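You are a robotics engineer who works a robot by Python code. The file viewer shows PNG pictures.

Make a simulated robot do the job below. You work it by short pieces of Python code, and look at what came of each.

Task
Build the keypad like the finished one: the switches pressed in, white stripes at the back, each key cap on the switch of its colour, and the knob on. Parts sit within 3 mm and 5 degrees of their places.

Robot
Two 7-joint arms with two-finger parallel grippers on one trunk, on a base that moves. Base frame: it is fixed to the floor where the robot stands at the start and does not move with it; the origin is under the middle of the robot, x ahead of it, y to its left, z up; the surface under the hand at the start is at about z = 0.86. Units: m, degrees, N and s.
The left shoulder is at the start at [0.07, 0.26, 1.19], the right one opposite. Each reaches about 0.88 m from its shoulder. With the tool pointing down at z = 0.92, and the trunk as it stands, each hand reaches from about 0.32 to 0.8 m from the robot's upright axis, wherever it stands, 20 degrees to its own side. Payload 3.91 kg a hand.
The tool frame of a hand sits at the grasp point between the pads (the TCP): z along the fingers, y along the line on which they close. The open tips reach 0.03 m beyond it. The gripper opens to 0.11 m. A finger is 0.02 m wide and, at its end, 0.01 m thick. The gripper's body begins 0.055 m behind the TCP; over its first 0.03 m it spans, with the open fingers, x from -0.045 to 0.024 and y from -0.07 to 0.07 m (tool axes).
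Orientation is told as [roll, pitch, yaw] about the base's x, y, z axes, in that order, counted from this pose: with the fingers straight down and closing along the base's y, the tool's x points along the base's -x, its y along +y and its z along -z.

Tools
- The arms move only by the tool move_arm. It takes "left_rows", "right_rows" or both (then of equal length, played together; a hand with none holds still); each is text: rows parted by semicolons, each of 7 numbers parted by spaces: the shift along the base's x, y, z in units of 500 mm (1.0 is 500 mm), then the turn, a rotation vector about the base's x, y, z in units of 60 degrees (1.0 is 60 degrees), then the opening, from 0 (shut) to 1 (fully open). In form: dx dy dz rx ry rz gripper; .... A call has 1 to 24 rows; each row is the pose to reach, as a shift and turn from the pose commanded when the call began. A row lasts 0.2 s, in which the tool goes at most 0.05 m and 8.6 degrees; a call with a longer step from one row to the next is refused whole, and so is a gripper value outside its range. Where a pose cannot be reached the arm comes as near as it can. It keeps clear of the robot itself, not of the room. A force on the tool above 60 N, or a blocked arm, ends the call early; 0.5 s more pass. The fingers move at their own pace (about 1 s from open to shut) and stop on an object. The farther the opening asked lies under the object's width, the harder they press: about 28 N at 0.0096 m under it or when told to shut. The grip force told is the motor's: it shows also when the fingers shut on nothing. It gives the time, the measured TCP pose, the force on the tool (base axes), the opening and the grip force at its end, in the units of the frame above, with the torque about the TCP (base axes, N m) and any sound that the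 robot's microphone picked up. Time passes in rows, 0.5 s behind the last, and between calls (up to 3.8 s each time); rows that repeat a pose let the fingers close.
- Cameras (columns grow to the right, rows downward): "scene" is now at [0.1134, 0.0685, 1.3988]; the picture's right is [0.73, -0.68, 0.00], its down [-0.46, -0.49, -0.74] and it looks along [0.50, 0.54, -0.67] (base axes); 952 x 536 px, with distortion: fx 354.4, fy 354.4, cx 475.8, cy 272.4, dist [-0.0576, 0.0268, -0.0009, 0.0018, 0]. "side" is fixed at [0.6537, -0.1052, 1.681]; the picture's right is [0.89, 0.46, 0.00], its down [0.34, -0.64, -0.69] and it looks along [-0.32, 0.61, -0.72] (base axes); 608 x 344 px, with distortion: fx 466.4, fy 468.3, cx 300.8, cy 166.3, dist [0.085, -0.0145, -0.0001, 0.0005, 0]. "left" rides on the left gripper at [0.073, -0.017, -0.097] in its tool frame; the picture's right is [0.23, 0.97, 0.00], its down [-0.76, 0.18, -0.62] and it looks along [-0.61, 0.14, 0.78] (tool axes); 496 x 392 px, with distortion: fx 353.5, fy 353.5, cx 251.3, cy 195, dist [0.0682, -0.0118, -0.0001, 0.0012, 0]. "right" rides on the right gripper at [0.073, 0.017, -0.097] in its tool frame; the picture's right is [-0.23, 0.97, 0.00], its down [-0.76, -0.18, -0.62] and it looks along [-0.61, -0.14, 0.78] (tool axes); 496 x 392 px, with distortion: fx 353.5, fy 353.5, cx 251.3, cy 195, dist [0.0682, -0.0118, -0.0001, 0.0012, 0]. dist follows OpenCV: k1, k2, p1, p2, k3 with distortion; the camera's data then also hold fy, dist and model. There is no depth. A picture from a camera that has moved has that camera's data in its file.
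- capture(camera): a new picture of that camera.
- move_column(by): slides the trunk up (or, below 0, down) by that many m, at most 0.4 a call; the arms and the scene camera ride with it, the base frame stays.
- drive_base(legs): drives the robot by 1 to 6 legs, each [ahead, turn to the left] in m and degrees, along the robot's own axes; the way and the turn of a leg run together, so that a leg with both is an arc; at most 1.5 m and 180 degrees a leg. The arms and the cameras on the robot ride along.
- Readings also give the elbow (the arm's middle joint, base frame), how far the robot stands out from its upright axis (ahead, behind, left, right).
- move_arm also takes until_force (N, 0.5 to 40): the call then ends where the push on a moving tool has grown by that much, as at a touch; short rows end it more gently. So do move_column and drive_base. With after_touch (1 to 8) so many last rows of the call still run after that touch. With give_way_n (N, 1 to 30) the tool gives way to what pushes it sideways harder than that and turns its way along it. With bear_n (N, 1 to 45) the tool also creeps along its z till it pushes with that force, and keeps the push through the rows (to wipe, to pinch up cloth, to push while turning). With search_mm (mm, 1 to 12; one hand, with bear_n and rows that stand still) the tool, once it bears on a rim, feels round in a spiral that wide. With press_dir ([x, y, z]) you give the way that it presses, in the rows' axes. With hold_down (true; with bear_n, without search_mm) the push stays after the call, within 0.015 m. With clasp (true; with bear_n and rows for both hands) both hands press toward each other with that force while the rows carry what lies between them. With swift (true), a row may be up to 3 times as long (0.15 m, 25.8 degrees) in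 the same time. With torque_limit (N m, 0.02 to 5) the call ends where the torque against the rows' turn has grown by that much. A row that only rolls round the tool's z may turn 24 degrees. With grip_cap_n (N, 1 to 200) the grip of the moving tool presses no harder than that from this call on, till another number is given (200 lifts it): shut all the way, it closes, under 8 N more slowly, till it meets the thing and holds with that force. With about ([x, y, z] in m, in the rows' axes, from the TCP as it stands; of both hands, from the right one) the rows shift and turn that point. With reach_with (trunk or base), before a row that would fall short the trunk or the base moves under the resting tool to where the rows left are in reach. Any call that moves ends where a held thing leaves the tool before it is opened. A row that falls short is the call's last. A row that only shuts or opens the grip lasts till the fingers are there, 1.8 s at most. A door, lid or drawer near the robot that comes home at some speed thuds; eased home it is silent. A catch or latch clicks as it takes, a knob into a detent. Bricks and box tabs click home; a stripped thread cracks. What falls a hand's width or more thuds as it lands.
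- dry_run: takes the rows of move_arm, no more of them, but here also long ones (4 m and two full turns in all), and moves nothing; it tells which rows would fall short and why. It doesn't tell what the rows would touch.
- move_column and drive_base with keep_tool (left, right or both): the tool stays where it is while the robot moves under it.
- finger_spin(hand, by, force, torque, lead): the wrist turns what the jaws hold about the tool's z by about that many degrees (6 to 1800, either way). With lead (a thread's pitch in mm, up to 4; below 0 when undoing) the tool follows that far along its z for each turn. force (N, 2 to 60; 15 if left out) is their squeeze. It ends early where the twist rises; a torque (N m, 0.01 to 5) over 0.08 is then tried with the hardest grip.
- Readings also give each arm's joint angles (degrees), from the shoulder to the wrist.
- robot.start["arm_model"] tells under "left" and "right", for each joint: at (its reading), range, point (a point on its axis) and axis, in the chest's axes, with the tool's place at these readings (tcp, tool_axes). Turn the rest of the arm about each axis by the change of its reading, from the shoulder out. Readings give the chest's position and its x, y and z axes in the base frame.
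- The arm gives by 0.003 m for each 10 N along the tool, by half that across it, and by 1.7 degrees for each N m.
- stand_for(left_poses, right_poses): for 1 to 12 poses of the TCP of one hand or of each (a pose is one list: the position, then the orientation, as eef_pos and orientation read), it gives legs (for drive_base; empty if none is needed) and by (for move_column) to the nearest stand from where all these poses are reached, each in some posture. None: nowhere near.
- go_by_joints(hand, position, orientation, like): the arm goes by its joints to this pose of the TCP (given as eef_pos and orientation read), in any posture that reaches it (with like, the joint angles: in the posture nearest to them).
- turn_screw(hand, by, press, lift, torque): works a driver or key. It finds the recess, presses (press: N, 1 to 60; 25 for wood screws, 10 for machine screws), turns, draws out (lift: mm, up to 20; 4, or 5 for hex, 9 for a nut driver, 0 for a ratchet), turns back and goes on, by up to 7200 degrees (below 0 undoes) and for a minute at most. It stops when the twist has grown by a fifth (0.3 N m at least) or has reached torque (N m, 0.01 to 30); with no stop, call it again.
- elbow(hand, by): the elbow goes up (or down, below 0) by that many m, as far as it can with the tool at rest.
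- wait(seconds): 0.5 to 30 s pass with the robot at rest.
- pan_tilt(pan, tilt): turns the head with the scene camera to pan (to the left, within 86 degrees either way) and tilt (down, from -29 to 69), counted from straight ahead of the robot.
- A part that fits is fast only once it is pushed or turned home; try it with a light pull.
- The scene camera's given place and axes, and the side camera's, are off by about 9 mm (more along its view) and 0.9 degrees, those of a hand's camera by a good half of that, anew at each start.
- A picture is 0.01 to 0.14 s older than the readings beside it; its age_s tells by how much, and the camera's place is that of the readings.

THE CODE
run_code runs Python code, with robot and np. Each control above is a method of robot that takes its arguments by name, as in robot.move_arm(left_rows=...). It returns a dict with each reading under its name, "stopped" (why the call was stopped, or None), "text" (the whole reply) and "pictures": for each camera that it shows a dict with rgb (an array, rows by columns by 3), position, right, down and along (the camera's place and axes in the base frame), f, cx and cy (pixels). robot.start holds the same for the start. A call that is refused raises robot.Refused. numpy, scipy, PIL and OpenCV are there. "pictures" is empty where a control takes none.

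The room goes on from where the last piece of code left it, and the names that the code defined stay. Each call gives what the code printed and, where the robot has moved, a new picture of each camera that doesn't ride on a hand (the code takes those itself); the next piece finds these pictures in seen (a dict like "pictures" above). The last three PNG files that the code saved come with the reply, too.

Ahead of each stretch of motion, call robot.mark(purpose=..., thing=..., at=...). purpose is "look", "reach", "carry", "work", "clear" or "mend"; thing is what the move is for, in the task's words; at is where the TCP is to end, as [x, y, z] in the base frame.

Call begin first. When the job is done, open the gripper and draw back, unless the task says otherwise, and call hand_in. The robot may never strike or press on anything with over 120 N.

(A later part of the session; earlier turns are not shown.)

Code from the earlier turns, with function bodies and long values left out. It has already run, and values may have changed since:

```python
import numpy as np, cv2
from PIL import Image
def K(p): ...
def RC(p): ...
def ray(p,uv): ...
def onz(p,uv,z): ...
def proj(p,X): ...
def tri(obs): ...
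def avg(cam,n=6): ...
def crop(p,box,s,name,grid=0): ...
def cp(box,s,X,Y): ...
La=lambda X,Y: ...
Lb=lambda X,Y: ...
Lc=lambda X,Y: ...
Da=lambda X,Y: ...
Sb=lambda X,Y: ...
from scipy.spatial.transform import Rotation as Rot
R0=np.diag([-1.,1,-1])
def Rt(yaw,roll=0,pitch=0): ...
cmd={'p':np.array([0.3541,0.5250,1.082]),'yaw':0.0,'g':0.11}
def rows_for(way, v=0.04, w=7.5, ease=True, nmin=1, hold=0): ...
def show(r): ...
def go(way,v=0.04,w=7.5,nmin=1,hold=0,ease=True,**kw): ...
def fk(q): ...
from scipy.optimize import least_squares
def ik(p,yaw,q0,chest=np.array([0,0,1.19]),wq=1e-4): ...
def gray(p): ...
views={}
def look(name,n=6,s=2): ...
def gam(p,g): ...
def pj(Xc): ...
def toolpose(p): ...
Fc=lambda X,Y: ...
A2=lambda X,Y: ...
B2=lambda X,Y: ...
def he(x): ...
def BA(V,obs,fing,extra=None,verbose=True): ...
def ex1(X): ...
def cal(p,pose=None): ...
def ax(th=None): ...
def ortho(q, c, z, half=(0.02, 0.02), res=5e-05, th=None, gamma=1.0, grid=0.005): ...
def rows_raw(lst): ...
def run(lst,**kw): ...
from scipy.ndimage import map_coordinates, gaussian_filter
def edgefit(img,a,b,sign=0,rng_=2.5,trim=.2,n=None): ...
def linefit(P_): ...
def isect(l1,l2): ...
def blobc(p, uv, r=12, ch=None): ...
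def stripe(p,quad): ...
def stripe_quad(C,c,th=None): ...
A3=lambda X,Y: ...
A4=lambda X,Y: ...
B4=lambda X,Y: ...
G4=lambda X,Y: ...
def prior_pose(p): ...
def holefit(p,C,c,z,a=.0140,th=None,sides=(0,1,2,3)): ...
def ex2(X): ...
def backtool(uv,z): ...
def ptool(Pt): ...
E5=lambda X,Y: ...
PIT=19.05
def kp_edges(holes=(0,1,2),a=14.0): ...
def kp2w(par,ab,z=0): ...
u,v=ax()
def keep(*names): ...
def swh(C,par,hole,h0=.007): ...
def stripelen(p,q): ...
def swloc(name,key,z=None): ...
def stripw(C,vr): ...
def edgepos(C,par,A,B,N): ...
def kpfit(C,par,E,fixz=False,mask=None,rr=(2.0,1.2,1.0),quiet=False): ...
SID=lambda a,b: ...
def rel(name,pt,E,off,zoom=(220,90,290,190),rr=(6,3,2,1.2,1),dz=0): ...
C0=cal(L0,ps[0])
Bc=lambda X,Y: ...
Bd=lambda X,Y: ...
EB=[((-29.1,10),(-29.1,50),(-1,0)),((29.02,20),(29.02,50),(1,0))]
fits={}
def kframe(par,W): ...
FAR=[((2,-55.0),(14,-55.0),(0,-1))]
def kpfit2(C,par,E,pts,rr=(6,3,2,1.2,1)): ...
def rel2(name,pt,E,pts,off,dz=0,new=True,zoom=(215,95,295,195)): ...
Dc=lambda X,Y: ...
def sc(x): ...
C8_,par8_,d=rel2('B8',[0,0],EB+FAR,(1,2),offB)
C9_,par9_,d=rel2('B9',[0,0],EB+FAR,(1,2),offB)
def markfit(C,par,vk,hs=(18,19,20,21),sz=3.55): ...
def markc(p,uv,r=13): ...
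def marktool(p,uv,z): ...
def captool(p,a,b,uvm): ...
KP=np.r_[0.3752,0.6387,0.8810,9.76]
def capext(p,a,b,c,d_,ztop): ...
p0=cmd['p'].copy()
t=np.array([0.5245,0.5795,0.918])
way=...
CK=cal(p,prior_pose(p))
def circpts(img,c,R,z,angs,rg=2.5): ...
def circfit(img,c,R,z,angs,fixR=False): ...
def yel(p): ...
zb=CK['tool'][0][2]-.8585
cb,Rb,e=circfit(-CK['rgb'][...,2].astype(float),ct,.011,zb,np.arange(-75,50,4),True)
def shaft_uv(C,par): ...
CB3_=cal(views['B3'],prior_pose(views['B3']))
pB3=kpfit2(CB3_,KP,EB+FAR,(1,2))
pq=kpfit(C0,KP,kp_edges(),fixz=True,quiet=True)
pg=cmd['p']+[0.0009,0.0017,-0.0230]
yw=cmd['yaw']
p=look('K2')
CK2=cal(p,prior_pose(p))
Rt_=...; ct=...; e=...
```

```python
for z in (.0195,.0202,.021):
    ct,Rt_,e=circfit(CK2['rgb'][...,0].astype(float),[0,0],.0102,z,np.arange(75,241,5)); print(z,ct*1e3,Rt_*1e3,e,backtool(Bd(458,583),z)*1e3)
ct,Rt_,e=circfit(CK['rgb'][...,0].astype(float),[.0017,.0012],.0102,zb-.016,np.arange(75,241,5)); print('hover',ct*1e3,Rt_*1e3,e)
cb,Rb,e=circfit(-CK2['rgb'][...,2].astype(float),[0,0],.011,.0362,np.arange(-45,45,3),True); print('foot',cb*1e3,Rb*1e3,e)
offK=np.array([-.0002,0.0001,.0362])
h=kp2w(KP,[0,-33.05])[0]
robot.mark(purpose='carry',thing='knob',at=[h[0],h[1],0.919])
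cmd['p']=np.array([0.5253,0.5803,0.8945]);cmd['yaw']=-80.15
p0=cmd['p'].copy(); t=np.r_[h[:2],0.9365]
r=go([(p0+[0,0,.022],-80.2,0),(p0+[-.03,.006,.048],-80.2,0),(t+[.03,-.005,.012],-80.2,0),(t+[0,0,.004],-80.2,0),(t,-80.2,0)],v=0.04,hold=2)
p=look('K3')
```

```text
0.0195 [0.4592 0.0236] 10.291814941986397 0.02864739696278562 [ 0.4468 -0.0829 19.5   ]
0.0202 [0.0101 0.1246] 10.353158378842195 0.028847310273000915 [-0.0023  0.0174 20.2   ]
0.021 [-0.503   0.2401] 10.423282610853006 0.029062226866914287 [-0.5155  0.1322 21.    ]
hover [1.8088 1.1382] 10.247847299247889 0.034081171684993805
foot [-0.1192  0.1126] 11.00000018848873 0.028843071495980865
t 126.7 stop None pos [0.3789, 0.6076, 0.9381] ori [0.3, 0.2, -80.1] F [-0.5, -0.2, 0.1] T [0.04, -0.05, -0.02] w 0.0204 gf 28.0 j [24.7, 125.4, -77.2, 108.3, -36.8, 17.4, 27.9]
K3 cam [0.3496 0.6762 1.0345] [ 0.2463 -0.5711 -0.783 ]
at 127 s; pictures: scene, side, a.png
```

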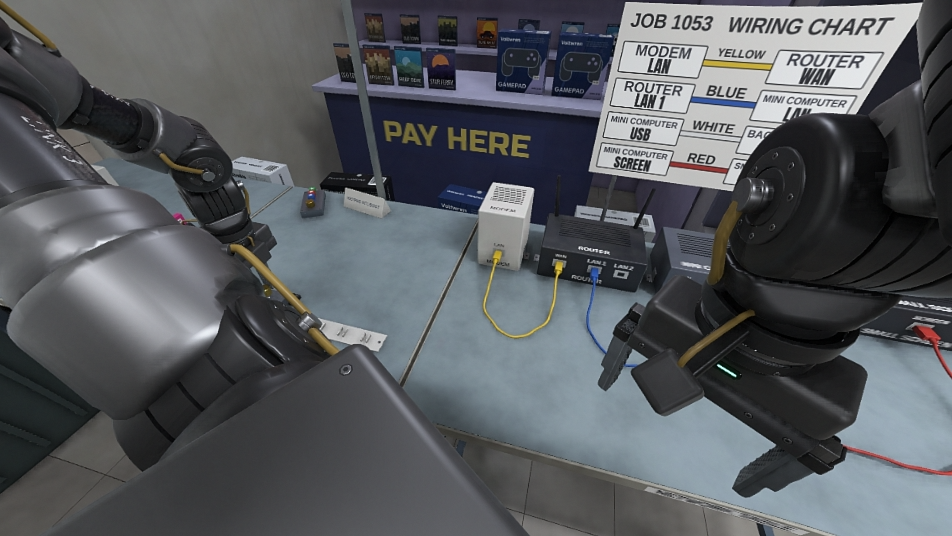

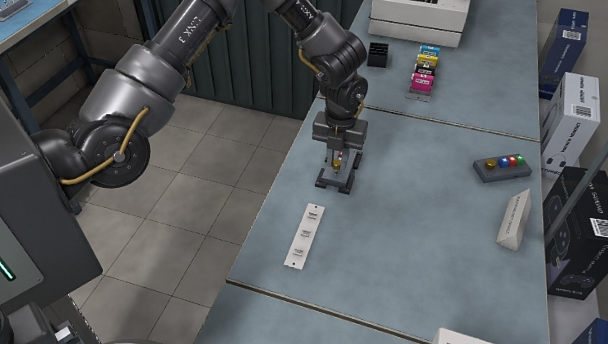

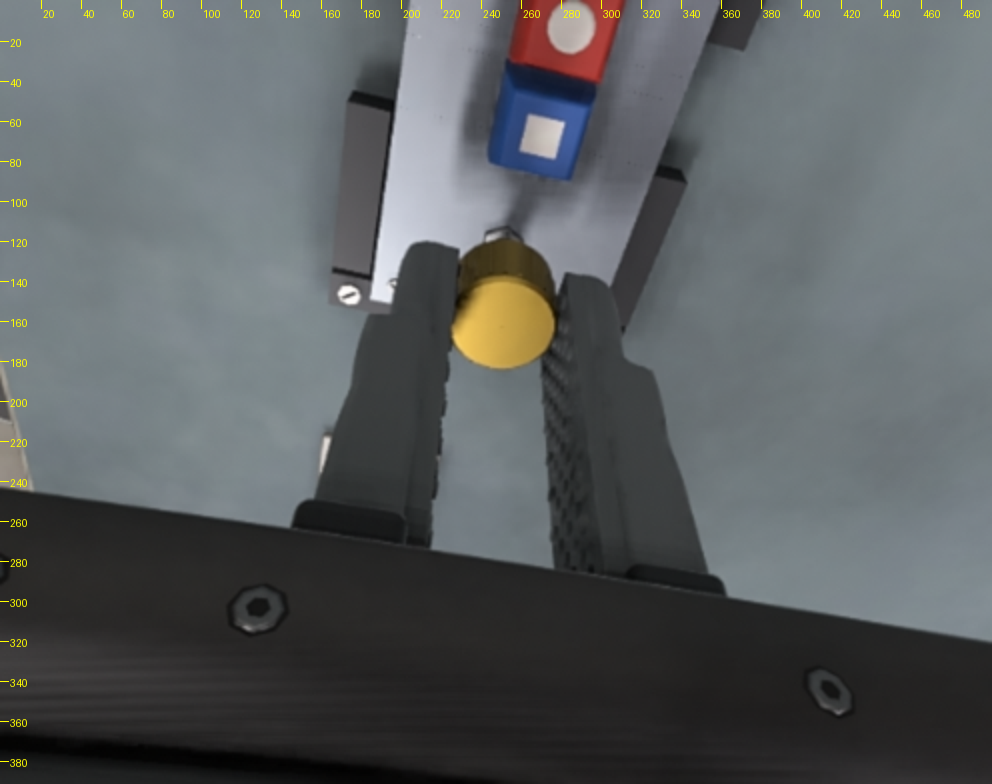

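```python
def kpfit3(C,par,E):
    m=C['rgb'].astype(float).mean(2); par=np.array(par,float)
    g=proj(C,kp2w(par,[0,0],18.2))[0]; c0=markc(C,g,15).mean(0)
    par[:2]+=(onz(C,c0,par[2]+.0182)-par[:3])[:2]
    q=proj(C,kp2w(par,[[-3.6,3.6],[3.6,3.6],[3.6,-3.6],[-3.6,-3.6]],18.2))
    for i in range(3): c,q=stripe(C,q)
    dr=ray(C,c)[1];o=C['position']
    for rg in (4,2,1.2):
        data=[]
        for A,B,N in E:
            A=np.array(A,float);B=np.array(B,float);N=np.array(N,float)
            a,b=proj(C,kp2w(par,[A,B])); ins=proj(C,kp2w(par,[A+N]))[0]; d=b-a; nr=np.array([-d[1],d[0]]); sg=-1 if nr@(ins-a)>0 else 1
            for q_ in edgefit(m,a,b,sg,rg,0.0):
                if 2<q_[0]<493 and 2<q_[1]<389: data.append((*ray(C,q_)[1],*A,*N))
        D=np.array(data)
        def f(x):
            pz=par[2]+x[2]*1e-3; W=o+D[:,:3]*((pz-o[2])/D[:,2:3]); u,v=ax(par[3]+x[3]); w=(W-par[:3])*1e3-np.r_[x[:2],0]
            res=[((np.c_[w@u,w@v]-D[:,3:5])*D[:,5:7]).sum(1)+.04]
            w=(o+dr*(pz+.0182-o[2])/dr[2]-par[:3])*1e3-np.r_[x[:2],0]; res+=[[w@u-.04,w@v+.08]]*12
            return np.concatenate(res)
        s=least_squares(f,np.zeros(4),loss='soft_l1',f_scale=.1); x=s.x; par=par+[x[0]*1e-3,x[1]*1e-3,x[2]*1e-3,x[3]]
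    print('kpfit3',par,'mad',np.median(abs(s.fun)).round(3),s.fun[-2:]); return par
EK=[((-29.1,-40),(-29.1,15),(-1,0)),((29.02,-30),(29.02,20),(1,0))]
def rel3(name,new=True):
    p=look(name) if new else views[name]; pose=prior_pose(p); C=cal(p,pose); par=kpfit3(C,KP,EK)
    e=Rot.from_matrix(pose[1]@R0.T).as_euler('xyz',degrees=True)
    d=kp2w(par,[0.05,-33.05])[0]-(pose[0]+pose[1]@offK); print('shaft - knob foot (mm)',d*1000,'u,v',round(d@u*1000,2),round(d@v*1000,2),'pose',pose[0],e.round(2))
    Image.fromarray(ortho(C,kp2w(par,[0,-33.05])[0],par[2],half=(.035,.04),res=8e-5,th=par[3],gamma=.8)).save('b.png')
    crop(gam(C,.7),(205,95,305,195),9,'c.png',10)
    return C,par,d
offK=np.array([0.0,0.0001,.0360])
C,par,d=rel3('K3',False)
Image.fromarray(ortho(C9_,kp2w(par9_,[0,-33.05])[0],par9_[2],half=(.035,.04),res=8e-5,th=par9_[3],gamma=.8)).save('c.png')
```

```text
kpfit3 [0.374  0.6389 0.8806 9.7734] mad 0.033 [ 0.0335 -0.    ]
shaft - knob foot (mm) [  0.3133  -1.2535 -21.1385] u,v 0.1 -1.29 pose [0.379  0.6075 0.9378] [  0.29   0.15 -80.17]
at 127 s; pictures: b.png, c.png
```

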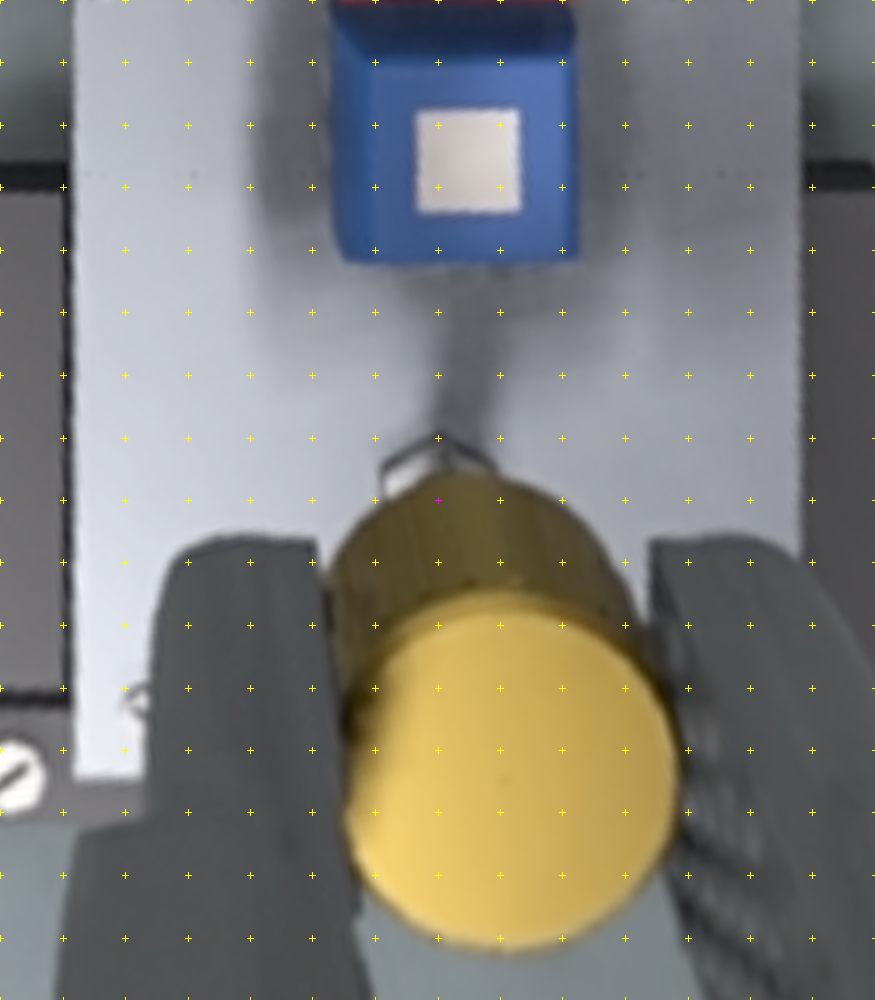

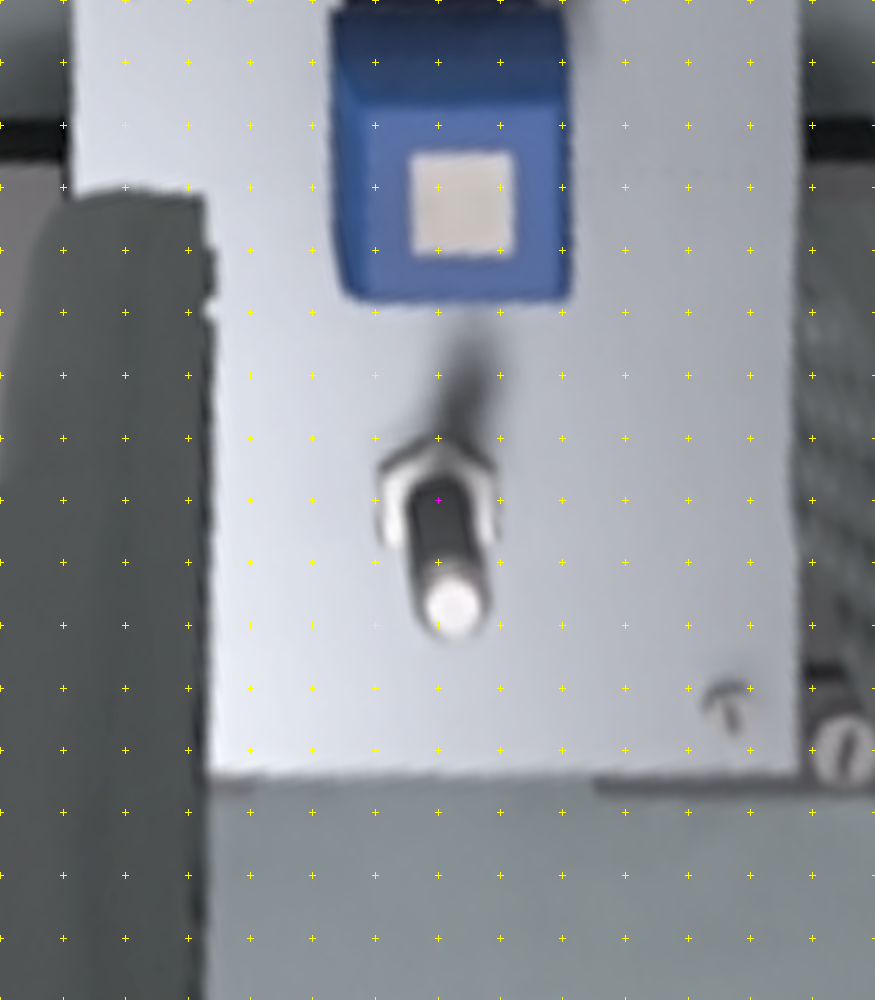

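```python
p0=cmd['p'].copy(); d=np.array([.0002,-.0009,0])
r=run([(p0+d*.6-[0,0,.0025],-80.2,0),(p0+d-[0,0,.0055],-80.2,0),(p0+d-[0,0,.0078],-80.2,0)])
C,par,d=rel3('K4')
keep('c.png')
```

```text
t 127.5 stop None pos [0.3822, 0.6061, 0.9294] ori [0.2, 0.2, -80.1] F [-0.4, 0.2, 0.1] T [0.01, 0.03, 0.02] w 0.0204 gf 28.1 j [24.9, 124.4, -77.7, 108.3, -36.4, 16.2, 28.2]
   > left joints allow a turn about the tool's z of: [210.0, -150.0]
K4 cam [0.3522 0.6758 1.0255] [ 0.2438 -0.5712 -0.7837]
kpfit3 [0.3753 0.6395 0.8808 9.7478] mad 0.029 [ 0.0331 -0.    ]
shaft - knob foot (mm) [ -1.0484   0.2981 -12.0522] u,v -0.98 0.47 pose [0.3818 0.6065 0.9289] [  0.19   0.16 -80.21]
at 128 s; pictures: scene, side, c.png
```

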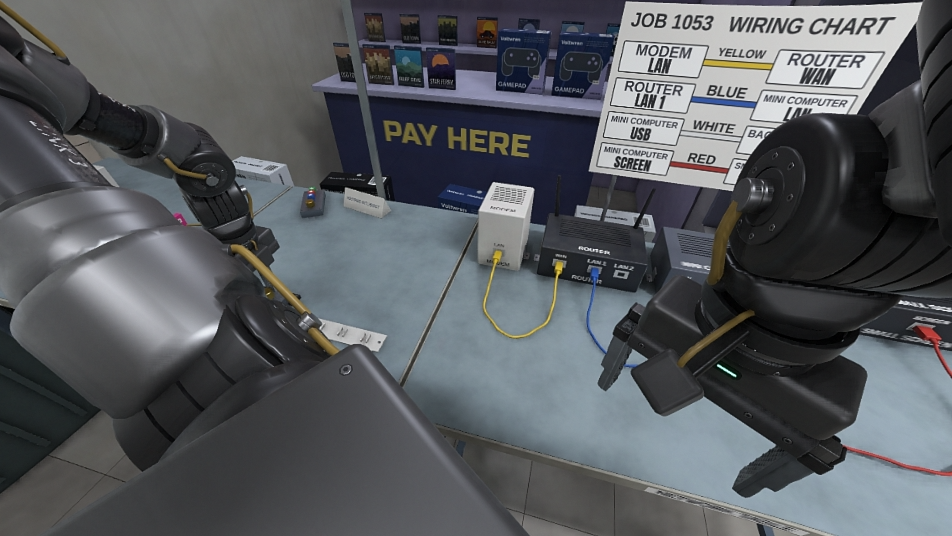

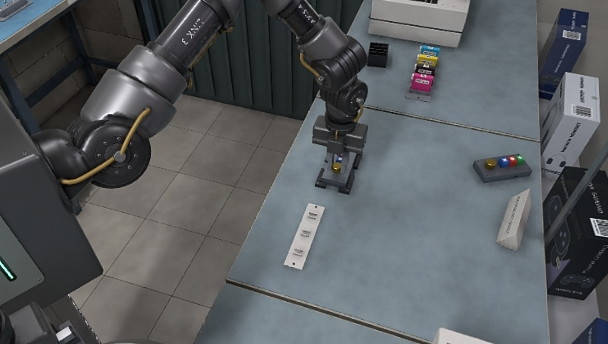

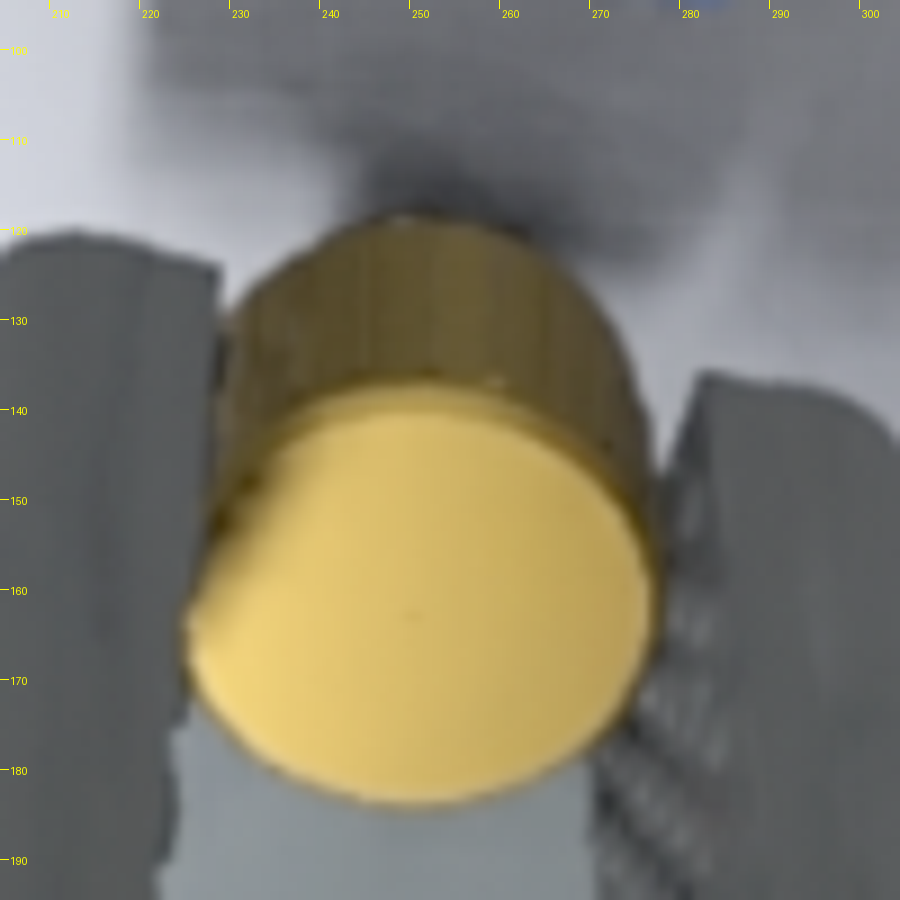

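```python
robot.mark(purpose='work',thing='press the knob on',at=[0.3808,0.6066,0.919])
p0=cmd['p'].copy(); d=np.array([-.0008,.00025,0])
r=run([(p0+d-[0,0,z*1e-3],-80.2,0) for z in (.1,1.2,2.4,3.6,4.6)])
C,par,d=rel3('K5')
keep('c.png')
```

```text
t 129.0 stop None pos [0.3799, 0.6056, 0.9233] ori [0.2, 0.1, -80.1] F [1.2, -0.1, -0.4] T [0.03, 0.03, 0.02] w 0.0204 gf 27.9 j [25.0, 123.7, -78.3, 108.1, -36.0, 15.8, 28.1]
   > left joints allow a turn about the tool's z of: [210.0, -150.0]
K5 cam [0.3513 0.6756 1.0206] [ 0.2446 -0.5706 -0.7839]
kpfit3 [0.3745 0.6387 0.8808 9.7538] mad 0.028 [0.1173 0.    ]
shaft - knob foot (mm) [-0.375  -0.1627 -6.57  ] u,v -0.4 -0.1 pose [0.3803 0.6062 0.9234] [  0.19   0.12 -80.18]
at 129 s; pictures: scene, side, c.png
```

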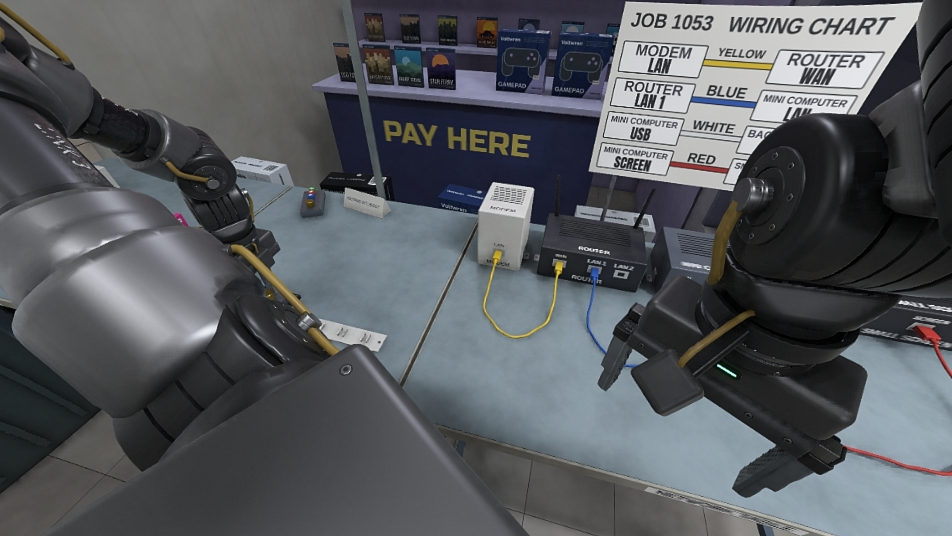

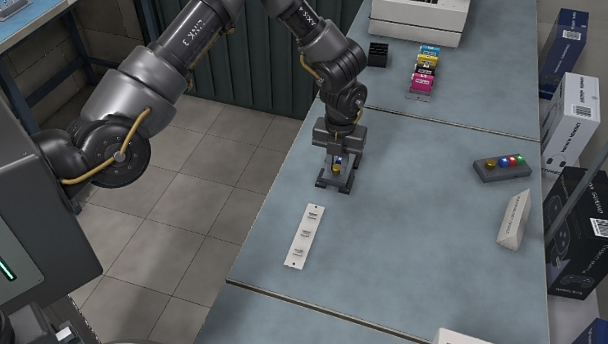

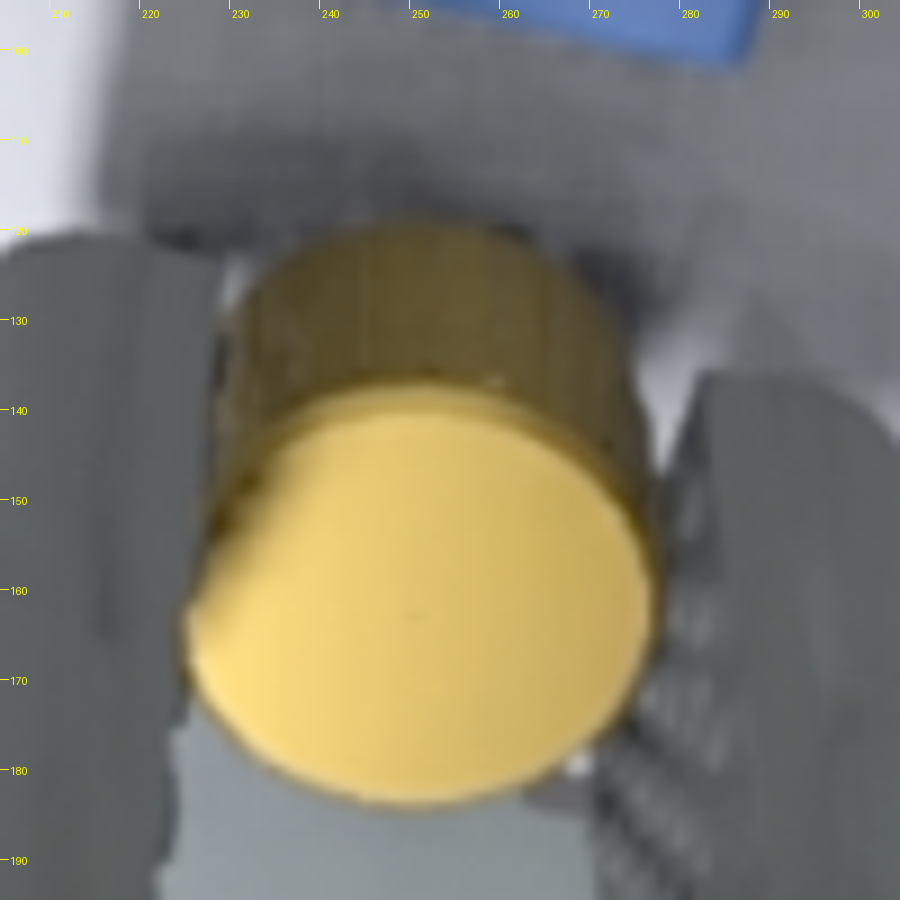

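```python
r=run([(cmd['p'],-80.2,0)]*7,bear_n=24)
C,par,d=rel3('K6')
ct,Rt_,e=circfit(C['rgb'][...,0].astype(float),[0,0],.0103,.0202,np.arange(75,241,5)); print(ct*1e3,Rt_*1e3)
keep('b.png')
```

```text
t 130.6 stop None pos [0.3809, 0.6062, 0.9184] ori [0.5, 0.5, -80.1] F [-0.2, 0.4, 22.1] T [0.01, 0.07, 0.04] w 0.0205 gf 28.3 j [25.2, 122.8, -79.1, 107.6, -35.4, 14.8, 28.1]
   > left_mean force: [-0.04, 0.32, 15.97]
   > left joints allow a turn about the tool's z of: [210.0, -150.0]
   > heard: snap
K6 cam [0.3497 0.6727 1.0157] [ 0.2517 -0.5652 -0.7857]
kpfit3 [0.3751 0.6383 0.8812 9.7245] mad 0.035 [0.0595 0.    ]
shaft - knob foot (mm) [-0.1441 -0.0724 -1.152 ] u,v -0.15 -0.05 pose [0.3804 0.6054 0.9184] [  0.59   0.47 -80.13]
[-0.3611  0.3232] 10.288955006472325
at 131 s; pictures: scene, side, b.png
```

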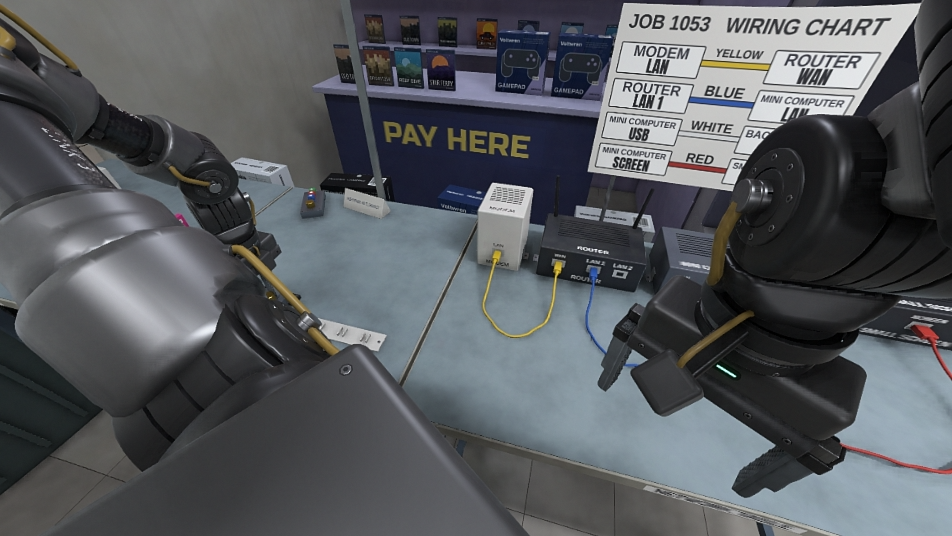

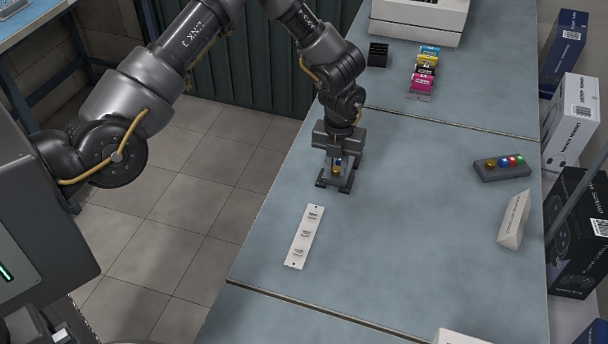

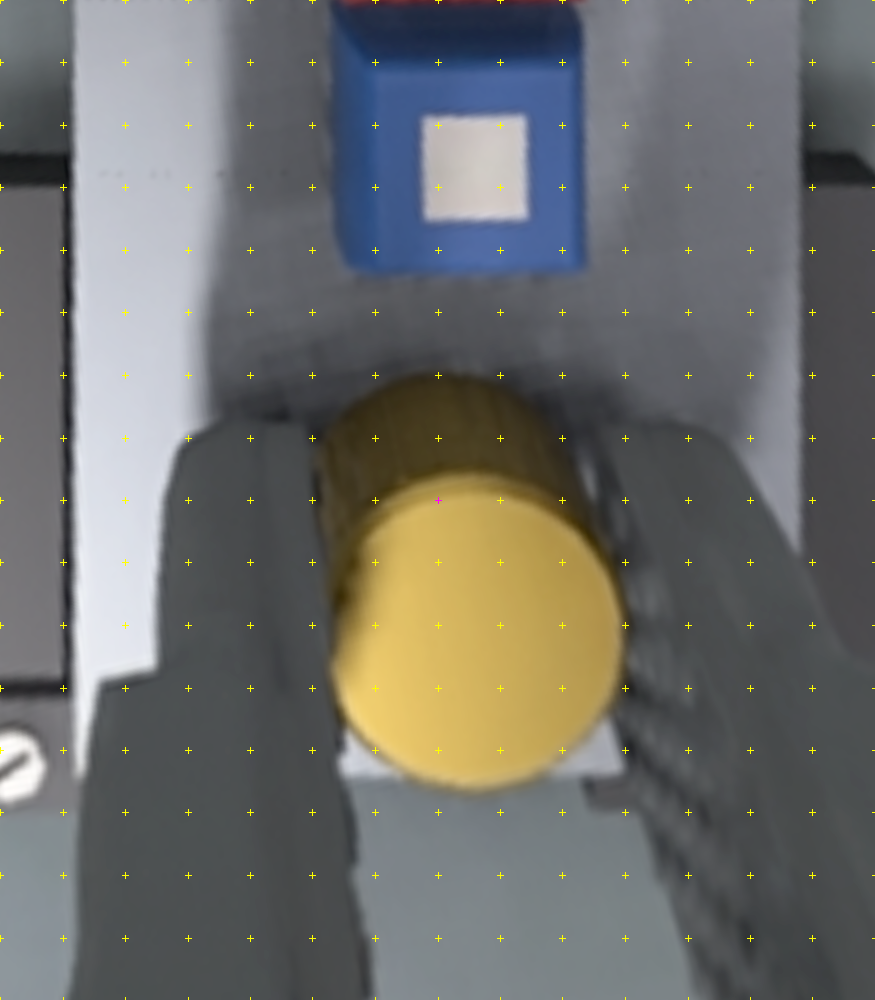

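```python
robot.mark(purpose='clear',thing='knob',at=[0.374,0.645,1.04])
r=run([(cmd['p'],-80.2,0)]*3,bear_n=1)
cmd['p']=np.array([0.3807,0.6059,0.9178]);cmd['yaw']=-80.2
p0=cmd['p'].copy()
r=run([(p0+[0,0,.0005],-80.2,.033)])
r=go([(p0+[0,0,.025],-80.2,.045),(np.array([0.374,0.645,1.04]),-80.2,.11)],v=0.04)
p=look('F1'); CF=cal(p,prior_pose(p))
par=kpfit(CF,KP,[((-29.1,-50),(-29.1,55),(-1,0)),((29.02,-50),(29.02,55),(1,0)),((-25,59.6),(25,59.6),(0,1)),((-25,-55),(25,-55),(0,-1))],rr=(5,3,2,1.2,1))
for k in range(3):
    pts=markc(CF,proj(CF,kp2w(par,[0,k*PIT],18.3))[0],8); print(k,kframe(par,onz(CF,pts.mean(0),par[2]+.0183))-[0,k*PIT,0])
Image.fromarray(ortho(CF,kp2w(par,[0,2])[0],par[2]+.018,half=(.04,.065),res=1.25e-4,th=par[3],gamma=.8,grid=0)).save('b.png')
Dn=avg('side',12)
a=Image.fromarray(Dn['rgb']).crop((305,135,375,200)).resize((700,650),Image.BICUBIC); b=Image.fromarray(Dn['rgb']).crop((468,135,538,200)).resize((700,650),Image.BICUBIC)
Image.fromarray(np.hstack([np.array(a),np.array(b)])).save('c.png')
```

```text
t 131.4 stop None pos [0.381, 0.6063, 0.9184] ori [0.4, 0.3, -80.2] F [0.5, -1.1, 2.5] T [0.09, -0.05, 0.06] w 0.0204 gf 28.0 j [25.2, 123.1, -78.9, 108.0, -35.5, 14.9, 28.2]
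   > left_mean force: [-0.79, -0.11, 10.53]
   > left joints allow a turn about the tool's z of: [210.0, -150.0]
t 132.4 stop None pos [0.382, 0.607, 0.9178] ori [-0.1, 0.3, -80.3] F [0.0, 0.3, -0.3] T [0.0, 0.03, 0.01] w 0.0331 gf 0.0 j [24.8, 122.9, -78.6, 107.5, -36.0, 15.6, 28.1]
   > left joints allow a turn about the tool's z of: [210.0, -150.0]
t 133.8 stop None pos [0.3744, 0.648, 1.0375] ori [0.0, 0.2, -80.3] F [0.7, -0.3, 0.5] T [-0.01, -0.01, 0.0] w 0.11 gf 0.0 j [21.5, 135.0, -72.4, 100.8, -41.0, 33.2, 20.9]
F1 cam [0.3455 0.7164 1.1362] [ 0.2423 -0.5708 -0.7846]
kpfit [0.375  0.64   0.8812 9.742 ] n 319 mad 0.052
0 [ 0.0433  0.0756 18.3   ]
1 [-0.0103 -0.1192 18.3   ]
2 [ 0.0323 -0.0043 18.3   ]
at 134 s; pictures: scene, side, a.png, b.png, c.png
```

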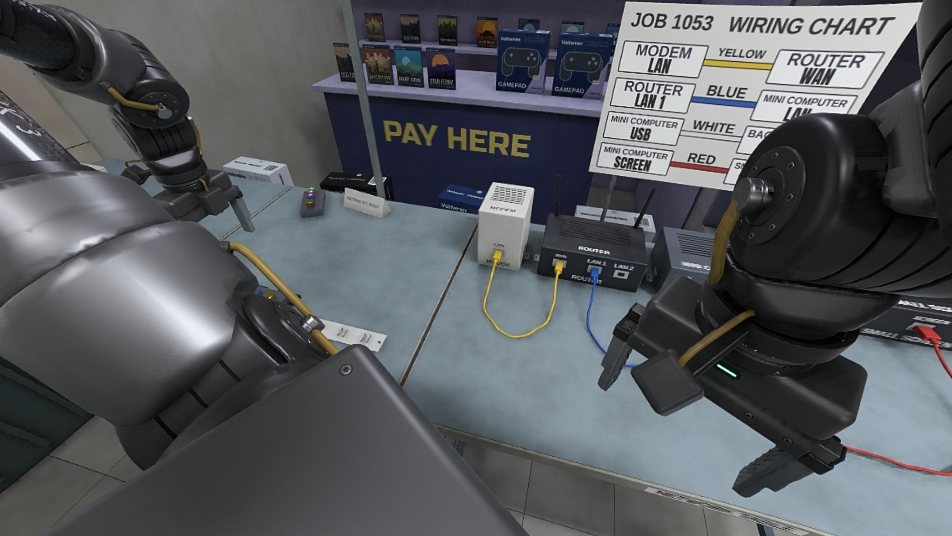

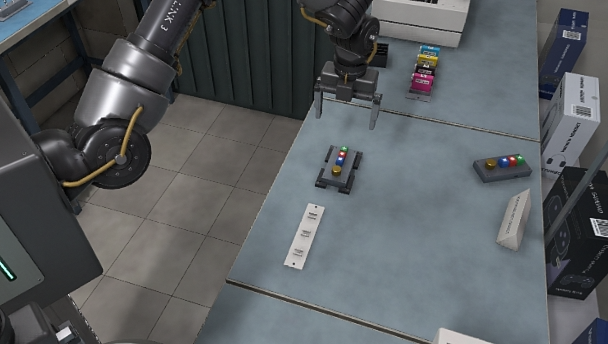

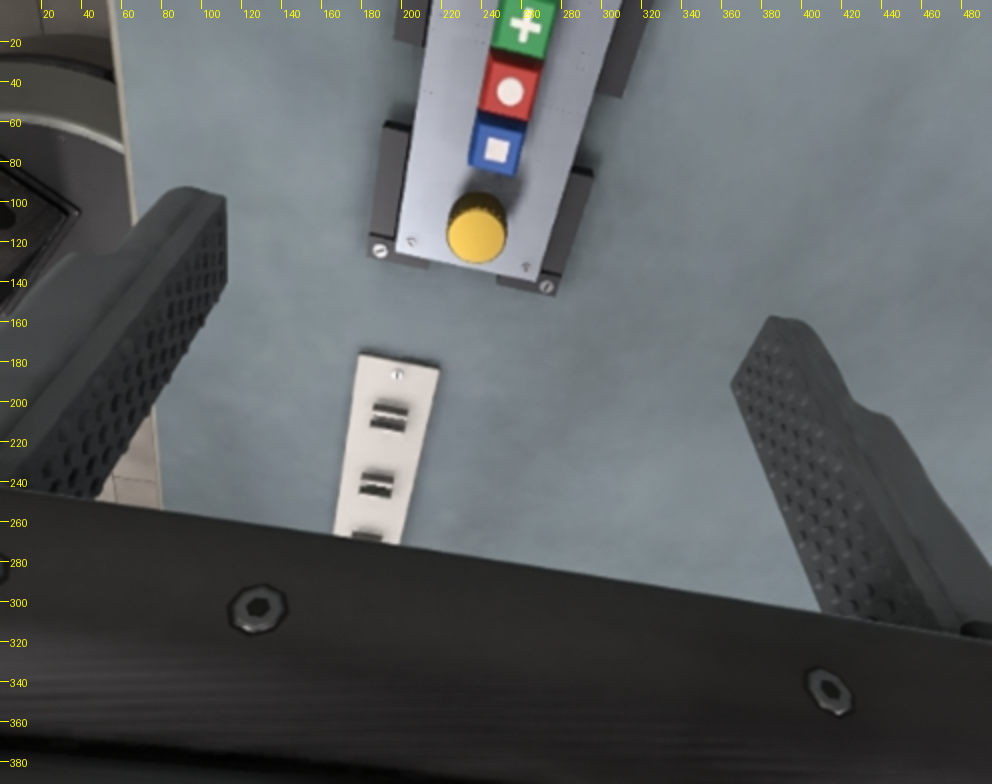

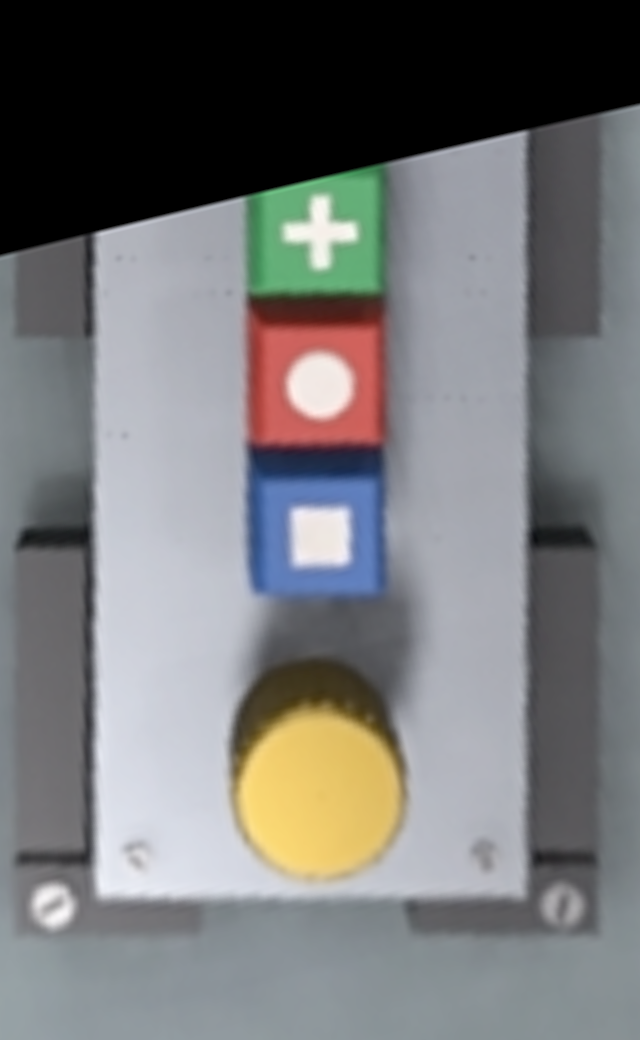

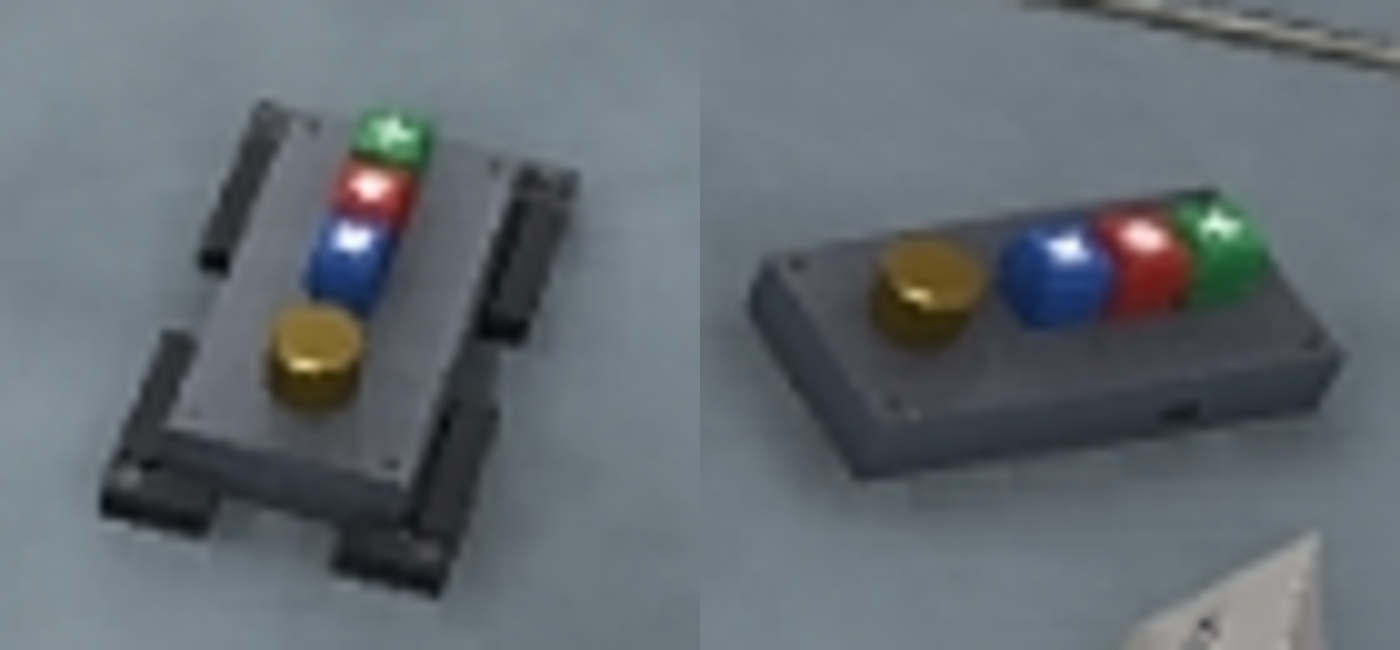

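Request:
hand_in()

```text
Handed in.
```

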